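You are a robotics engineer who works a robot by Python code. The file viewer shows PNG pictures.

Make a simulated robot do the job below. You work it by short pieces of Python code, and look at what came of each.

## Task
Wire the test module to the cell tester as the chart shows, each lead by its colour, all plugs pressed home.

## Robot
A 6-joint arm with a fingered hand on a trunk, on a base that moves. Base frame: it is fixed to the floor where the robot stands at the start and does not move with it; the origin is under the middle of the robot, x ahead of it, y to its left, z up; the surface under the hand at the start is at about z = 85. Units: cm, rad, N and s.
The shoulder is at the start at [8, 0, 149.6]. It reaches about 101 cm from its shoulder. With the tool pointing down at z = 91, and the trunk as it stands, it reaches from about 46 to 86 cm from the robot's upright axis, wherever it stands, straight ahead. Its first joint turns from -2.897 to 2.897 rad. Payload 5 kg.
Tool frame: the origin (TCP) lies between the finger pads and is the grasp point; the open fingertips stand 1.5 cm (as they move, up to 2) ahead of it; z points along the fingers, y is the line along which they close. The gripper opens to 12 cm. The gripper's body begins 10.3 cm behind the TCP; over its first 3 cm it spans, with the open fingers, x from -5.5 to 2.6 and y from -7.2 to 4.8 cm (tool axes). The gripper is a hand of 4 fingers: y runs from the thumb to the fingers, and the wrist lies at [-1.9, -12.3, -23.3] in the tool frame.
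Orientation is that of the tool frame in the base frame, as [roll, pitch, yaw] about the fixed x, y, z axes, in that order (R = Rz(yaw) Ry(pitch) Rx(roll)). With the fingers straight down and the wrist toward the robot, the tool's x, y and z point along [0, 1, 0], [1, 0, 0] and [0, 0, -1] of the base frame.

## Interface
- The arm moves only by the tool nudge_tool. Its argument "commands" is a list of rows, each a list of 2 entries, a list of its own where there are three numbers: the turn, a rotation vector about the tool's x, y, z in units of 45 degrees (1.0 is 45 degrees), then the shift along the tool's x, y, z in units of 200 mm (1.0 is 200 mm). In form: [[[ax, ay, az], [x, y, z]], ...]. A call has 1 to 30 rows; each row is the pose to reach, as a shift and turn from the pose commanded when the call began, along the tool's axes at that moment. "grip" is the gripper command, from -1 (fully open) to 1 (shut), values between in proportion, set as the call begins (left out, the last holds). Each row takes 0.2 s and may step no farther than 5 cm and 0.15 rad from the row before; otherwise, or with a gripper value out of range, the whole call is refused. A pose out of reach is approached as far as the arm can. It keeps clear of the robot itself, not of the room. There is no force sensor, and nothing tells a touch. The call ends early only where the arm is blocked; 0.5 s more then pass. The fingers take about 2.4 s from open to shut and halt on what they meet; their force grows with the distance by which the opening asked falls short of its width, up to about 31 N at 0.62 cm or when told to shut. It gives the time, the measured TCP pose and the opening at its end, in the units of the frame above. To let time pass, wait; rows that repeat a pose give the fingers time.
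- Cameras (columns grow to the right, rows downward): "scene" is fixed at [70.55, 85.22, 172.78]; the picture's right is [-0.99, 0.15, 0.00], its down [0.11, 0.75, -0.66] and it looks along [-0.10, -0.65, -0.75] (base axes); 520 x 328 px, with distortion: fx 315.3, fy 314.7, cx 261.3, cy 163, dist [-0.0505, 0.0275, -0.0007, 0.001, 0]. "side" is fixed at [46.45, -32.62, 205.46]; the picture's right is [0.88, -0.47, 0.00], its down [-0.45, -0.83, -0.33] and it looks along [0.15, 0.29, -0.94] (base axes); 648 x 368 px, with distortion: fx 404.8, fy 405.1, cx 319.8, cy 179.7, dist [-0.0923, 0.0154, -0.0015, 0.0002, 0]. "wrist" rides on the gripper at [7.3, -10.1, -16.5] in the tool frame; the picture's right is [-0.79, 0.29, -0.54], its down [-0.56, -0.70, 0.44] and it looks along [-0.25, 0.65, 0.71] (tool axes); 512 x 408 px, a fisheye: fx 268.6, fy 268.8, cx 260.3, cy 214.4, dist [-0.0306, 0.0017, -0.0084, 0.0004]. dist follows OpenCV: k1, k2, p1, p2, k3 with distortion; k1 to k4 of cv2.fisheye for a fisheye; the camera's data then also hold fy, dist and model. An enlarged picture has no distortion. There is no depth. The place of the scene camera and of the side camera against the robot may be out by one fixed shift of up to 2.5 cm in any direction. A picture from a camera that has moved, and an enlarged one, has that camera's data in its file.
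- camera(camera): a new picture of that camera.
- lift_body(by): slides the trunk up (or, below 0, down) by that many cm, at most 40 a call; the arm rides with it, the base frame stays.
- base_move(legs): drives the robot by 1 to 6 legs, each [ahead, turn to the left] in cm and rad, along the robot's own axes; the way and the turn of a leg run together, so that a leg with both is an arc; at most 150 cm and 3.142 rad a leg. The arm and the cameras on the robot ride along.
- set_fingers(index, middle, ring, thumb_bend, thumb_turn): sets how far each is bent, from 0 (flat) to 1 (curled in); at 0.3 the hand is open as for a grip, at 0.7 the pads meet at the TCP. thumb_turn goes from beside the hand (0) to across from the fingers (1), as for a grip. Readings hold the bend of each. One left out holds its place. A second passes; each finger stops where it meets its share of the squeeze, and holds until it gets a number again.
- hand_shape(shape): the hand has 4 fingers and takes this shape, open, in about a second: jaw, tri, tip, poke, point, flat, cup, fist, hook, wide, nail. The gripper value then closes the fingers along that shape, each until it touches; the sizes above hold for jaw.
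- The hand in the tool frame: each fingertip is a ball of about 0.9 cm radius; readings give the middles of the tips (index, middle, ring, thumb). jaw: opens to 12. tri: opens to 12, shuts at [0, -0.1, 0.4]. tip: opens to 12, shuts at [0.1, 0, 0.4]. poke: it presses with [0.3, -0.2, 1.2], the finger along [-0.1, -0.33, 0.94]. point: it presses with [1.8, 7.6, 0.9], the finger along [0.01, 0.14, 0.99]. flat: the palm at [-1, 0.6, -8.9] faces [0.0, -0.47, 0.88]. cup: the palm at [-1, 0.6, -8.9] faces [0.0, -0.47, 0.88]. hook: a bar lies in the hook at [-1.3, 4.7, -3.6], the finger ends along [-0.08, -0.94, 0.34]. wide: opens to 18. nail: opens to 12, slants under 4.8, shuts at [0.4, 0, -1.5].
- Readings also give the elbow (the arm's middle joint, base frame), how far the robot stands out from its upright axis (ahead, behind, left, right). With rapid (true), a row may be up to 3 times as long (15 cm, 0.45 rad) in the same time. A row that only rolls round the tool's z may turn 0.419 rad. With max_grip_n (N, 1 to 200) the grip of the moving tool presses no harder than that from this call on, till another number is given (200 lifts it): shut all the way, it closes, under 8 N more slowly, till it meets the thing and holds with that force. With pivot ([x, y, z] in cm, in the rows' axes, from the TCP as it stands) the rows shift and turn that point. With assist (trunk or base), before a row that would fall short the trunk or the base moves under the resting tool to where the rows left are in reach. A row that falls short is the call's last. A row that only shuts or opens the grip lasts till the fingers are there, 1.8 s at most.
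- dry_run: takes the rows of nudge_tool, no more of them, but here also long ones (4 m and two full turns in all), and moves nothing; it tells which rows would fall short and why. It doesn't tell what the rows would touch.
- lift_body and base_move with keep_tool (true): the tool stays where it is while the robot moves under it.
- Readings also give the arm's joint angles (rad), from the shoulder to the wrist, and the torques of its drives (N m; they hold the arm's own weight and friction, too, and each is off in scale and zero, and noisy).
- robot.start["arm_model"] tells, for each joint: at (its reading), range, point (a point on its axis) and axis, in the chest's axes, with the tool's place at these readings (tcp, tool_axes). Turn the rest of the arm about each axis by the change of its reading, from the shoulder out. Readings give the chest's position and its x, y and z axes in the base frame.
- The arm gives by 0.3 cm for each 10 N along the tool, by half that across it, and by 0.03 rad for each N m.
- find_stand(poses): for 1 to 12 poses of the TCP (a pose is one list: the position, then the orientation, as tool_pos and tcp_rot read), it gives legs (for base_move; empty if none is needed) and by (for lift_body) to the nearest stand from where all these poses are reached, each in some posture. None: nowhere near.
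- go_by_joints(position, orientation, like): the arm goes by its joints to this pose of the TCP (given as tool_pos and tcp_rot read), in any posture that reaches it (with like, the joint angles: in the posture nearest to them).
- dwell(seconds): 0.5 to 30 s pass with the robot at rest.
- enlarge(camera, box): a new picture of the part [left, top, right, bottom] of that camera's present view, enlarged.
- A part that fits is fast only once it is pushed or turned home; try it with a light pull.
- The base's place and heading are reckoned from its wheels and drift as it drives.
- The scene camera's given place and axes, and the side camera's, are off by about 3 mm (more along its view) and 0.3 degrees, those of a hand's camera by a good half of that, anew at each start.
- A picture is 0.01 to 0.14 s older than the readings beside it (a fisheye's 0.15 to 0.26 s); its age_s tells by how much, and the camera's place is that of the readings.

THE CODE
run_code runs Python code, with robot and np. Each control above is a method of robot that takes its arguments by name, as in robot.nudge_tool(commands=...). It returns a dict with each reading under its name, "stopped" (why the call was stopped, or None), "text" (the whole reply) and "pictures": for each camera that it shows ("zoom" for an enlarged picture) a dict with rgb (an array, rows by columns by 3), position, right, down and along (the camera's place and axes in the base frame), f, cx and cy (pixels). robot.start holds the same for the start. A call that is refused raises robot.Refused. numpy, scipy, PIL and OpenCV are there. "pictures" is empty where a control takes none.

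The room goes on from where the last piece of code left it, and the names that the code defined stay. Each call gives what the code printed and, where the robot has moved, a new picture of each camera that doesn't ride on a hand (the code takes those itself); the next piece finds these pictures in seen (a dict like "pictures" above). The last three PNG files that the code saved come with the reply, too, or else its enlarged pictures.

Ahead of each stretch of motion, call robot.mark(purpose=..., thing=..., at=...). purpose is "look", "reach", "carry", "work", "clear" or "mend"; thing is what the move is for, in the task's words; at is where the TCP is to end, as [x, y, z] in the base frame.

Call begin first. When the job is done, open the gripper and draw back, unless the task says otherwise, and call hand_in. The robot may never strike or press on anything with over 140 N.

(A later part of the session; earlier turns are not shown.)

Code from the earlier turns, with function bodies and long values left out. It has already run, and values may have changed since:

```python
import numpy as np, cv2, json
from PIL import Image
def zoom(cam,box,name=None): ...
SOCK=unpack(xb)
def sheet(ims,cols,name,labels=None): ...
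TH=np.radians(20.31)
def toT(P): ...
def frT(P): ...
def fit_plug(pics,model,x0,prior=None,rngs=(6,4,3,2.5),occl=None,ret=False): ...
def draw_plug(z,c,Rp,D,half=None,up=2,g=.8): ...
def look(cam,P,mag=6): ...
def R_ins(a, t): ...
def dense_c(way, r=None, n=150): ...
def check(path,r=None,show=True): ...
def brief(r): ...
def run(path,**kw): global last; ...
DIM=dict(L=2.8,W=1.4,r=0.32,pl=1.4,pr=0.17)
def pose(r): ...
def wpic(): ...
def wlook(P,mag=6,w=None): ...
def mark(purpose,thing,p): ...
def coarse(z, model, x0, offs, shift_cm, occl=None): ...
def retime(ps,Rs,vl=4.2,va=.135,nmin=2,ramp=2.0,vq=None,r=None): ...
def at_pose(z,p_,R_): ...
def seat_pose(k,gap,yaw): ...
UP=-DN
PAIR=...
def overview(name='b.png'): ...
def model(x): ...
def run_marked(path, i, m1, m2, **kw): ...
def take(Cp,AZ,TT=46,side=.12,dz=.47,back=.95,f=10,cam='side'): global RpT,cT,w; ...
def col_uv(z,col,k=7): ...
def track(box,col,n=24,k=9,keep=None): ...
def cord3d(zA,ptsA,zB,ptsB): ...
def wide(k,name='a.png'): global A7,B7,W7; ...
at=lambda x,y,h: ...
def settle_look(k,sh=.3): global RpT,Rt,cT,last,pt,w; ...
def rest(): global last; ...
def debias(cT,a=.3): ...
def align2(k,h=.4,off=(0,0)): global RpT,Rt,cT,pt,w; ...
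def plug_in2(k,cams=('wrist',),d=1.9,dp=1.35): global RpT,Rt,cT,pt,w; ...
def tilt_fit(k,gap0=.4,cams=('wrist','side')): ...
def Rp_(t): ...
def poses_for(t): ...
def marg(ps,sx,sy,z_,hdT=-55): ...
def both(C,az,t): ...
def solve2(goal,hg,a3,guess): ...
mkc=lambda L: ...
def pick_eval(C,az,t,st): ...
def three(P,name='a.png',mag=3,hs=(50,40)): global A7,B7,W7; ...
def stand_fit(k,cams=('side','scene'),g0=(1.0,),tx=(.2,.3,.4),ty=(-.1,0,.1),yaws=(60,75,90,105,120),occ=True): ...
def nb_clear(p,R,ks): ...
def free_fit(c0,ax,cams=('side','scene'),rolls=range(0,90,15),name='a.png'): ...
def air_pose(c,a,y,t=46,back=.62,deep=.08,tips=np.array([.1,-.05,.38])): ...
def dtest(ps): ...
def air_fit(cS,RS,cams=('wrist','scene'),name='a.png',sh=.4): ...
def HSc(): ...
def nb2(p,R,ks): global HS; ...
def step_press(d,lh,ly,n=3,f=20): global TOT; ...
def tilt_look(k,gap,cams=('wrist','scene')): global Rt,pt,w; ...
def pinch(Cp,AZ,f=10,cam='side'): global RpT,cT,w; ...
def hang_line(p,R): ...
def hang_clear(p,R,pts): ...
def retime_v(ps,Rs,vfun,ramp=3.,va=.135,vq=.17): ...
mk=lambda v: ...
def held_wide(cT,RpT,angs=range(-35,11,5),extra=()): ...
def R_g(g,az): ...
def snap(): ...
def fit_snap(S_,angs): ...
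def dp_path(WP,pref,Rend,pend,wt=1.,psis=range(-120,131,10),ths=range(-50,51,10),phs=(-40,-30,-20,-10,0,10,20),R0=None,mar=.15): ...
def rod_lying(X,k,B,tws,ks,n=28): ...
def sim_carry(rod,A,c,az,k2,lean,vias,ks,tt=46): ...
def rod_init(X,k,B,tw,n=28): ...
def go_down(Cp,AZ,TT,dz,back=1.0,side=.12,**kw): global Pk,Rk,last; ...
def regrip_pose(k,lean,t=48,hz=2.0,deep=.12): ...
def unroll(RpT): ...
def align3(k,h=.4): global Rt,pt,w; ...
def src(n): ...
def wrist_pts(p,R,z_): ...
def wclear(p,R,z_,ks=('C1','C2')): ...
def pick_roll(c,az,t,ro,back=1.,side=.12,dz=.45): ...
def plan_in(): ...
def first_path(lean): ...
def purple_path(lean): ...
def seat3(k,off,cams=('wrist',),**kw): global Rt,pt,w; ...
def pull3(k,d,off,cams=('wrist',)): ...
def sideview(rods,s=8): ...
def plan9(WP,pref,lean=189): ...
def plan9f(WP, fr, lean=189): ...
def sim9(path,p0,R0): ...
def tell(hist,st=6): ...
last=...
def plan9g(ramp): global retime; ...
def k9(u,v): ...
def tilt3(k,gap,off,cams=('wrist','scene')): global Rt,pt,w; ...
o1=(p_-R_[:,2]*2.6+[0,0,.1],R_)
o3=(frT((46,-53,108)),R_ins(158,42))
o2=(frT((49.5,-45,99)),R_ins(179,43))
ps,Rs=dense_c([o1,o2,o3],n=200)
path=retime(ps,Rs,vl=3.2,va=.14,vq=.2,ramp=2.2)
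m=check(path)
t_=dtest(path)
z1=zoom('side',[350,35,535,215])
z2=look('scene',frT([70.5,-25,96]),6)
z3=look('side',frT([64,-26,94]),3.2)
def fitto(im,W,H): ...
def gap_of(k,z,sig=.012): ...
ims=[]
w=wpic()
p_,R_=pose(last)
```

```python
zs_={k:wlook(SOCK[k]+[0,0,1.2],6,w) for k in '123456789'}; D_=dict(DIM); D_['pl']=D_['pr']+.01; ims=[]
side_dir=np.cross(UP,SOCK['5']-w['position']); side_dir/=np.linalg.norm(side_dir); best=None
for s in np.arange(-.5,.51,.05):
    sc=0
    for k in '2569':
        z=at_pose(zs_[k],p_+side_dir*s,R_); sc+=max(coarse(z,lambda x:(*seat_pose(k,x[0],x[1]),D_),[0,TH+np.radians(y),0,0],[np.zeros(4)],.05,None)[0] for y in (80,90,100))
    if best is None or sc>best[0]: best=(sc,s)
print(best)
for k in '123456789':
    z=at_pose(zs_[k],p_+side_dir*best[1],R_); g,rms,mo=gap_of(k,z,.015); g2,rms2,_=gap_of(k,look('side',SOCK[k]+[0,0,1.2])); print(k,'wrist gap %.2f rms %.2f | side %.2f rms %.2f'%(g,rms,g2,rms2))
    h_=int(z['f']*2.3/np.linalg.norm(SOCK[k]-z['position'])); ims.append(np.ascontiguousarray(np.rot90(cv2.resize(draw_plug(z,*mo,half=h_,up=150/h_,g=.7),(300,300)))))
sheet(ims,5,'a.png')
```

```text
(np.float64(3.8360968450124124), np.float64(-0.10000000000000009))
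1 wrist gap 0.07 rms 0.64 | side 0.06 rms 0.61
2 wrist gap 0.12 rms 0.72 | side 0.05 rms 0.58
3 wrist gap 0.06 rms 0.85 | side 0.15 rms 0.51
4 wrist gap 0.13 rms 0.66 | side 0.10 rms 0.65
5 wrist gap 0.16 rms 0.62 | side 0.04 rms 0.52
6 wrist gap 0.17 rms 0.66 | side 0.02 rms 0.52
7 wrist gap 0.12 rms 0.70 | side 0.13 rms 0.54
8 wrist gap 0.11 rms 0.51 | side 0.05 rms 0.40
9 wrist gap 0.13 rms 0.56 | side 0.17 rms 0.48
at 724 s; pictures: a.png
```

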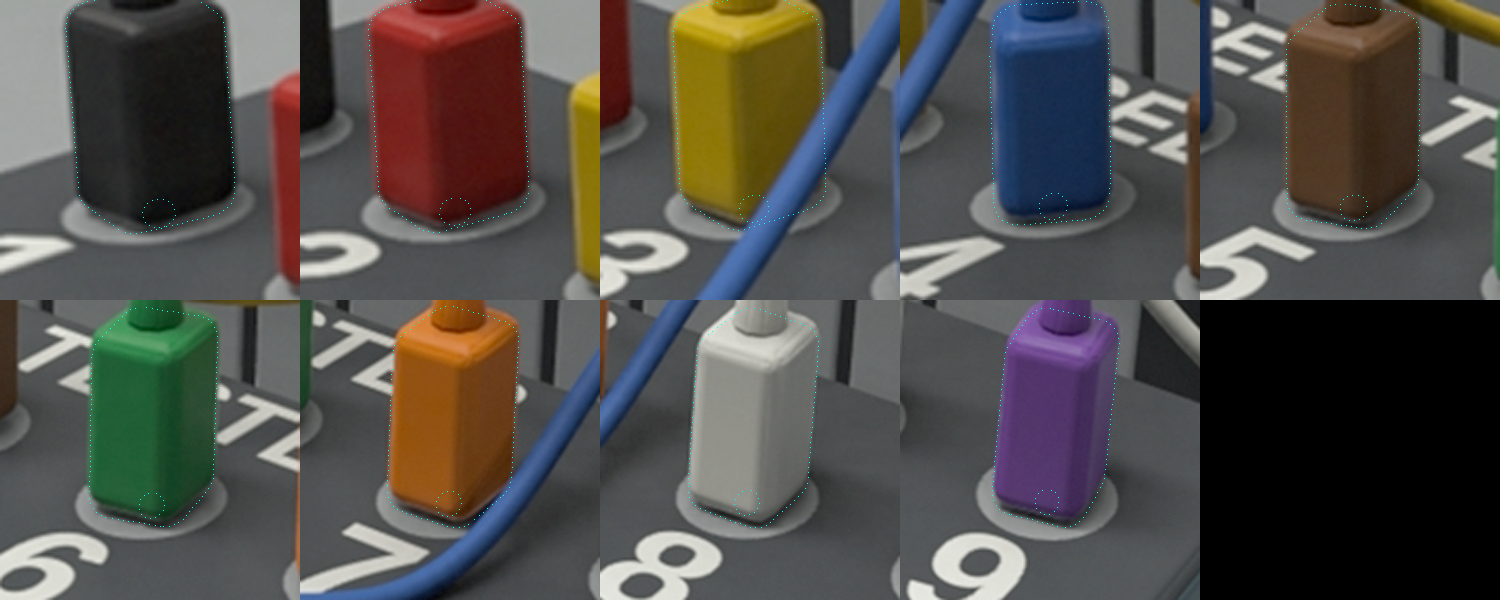

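Request:
hand_in()

```text
Handed in.
```

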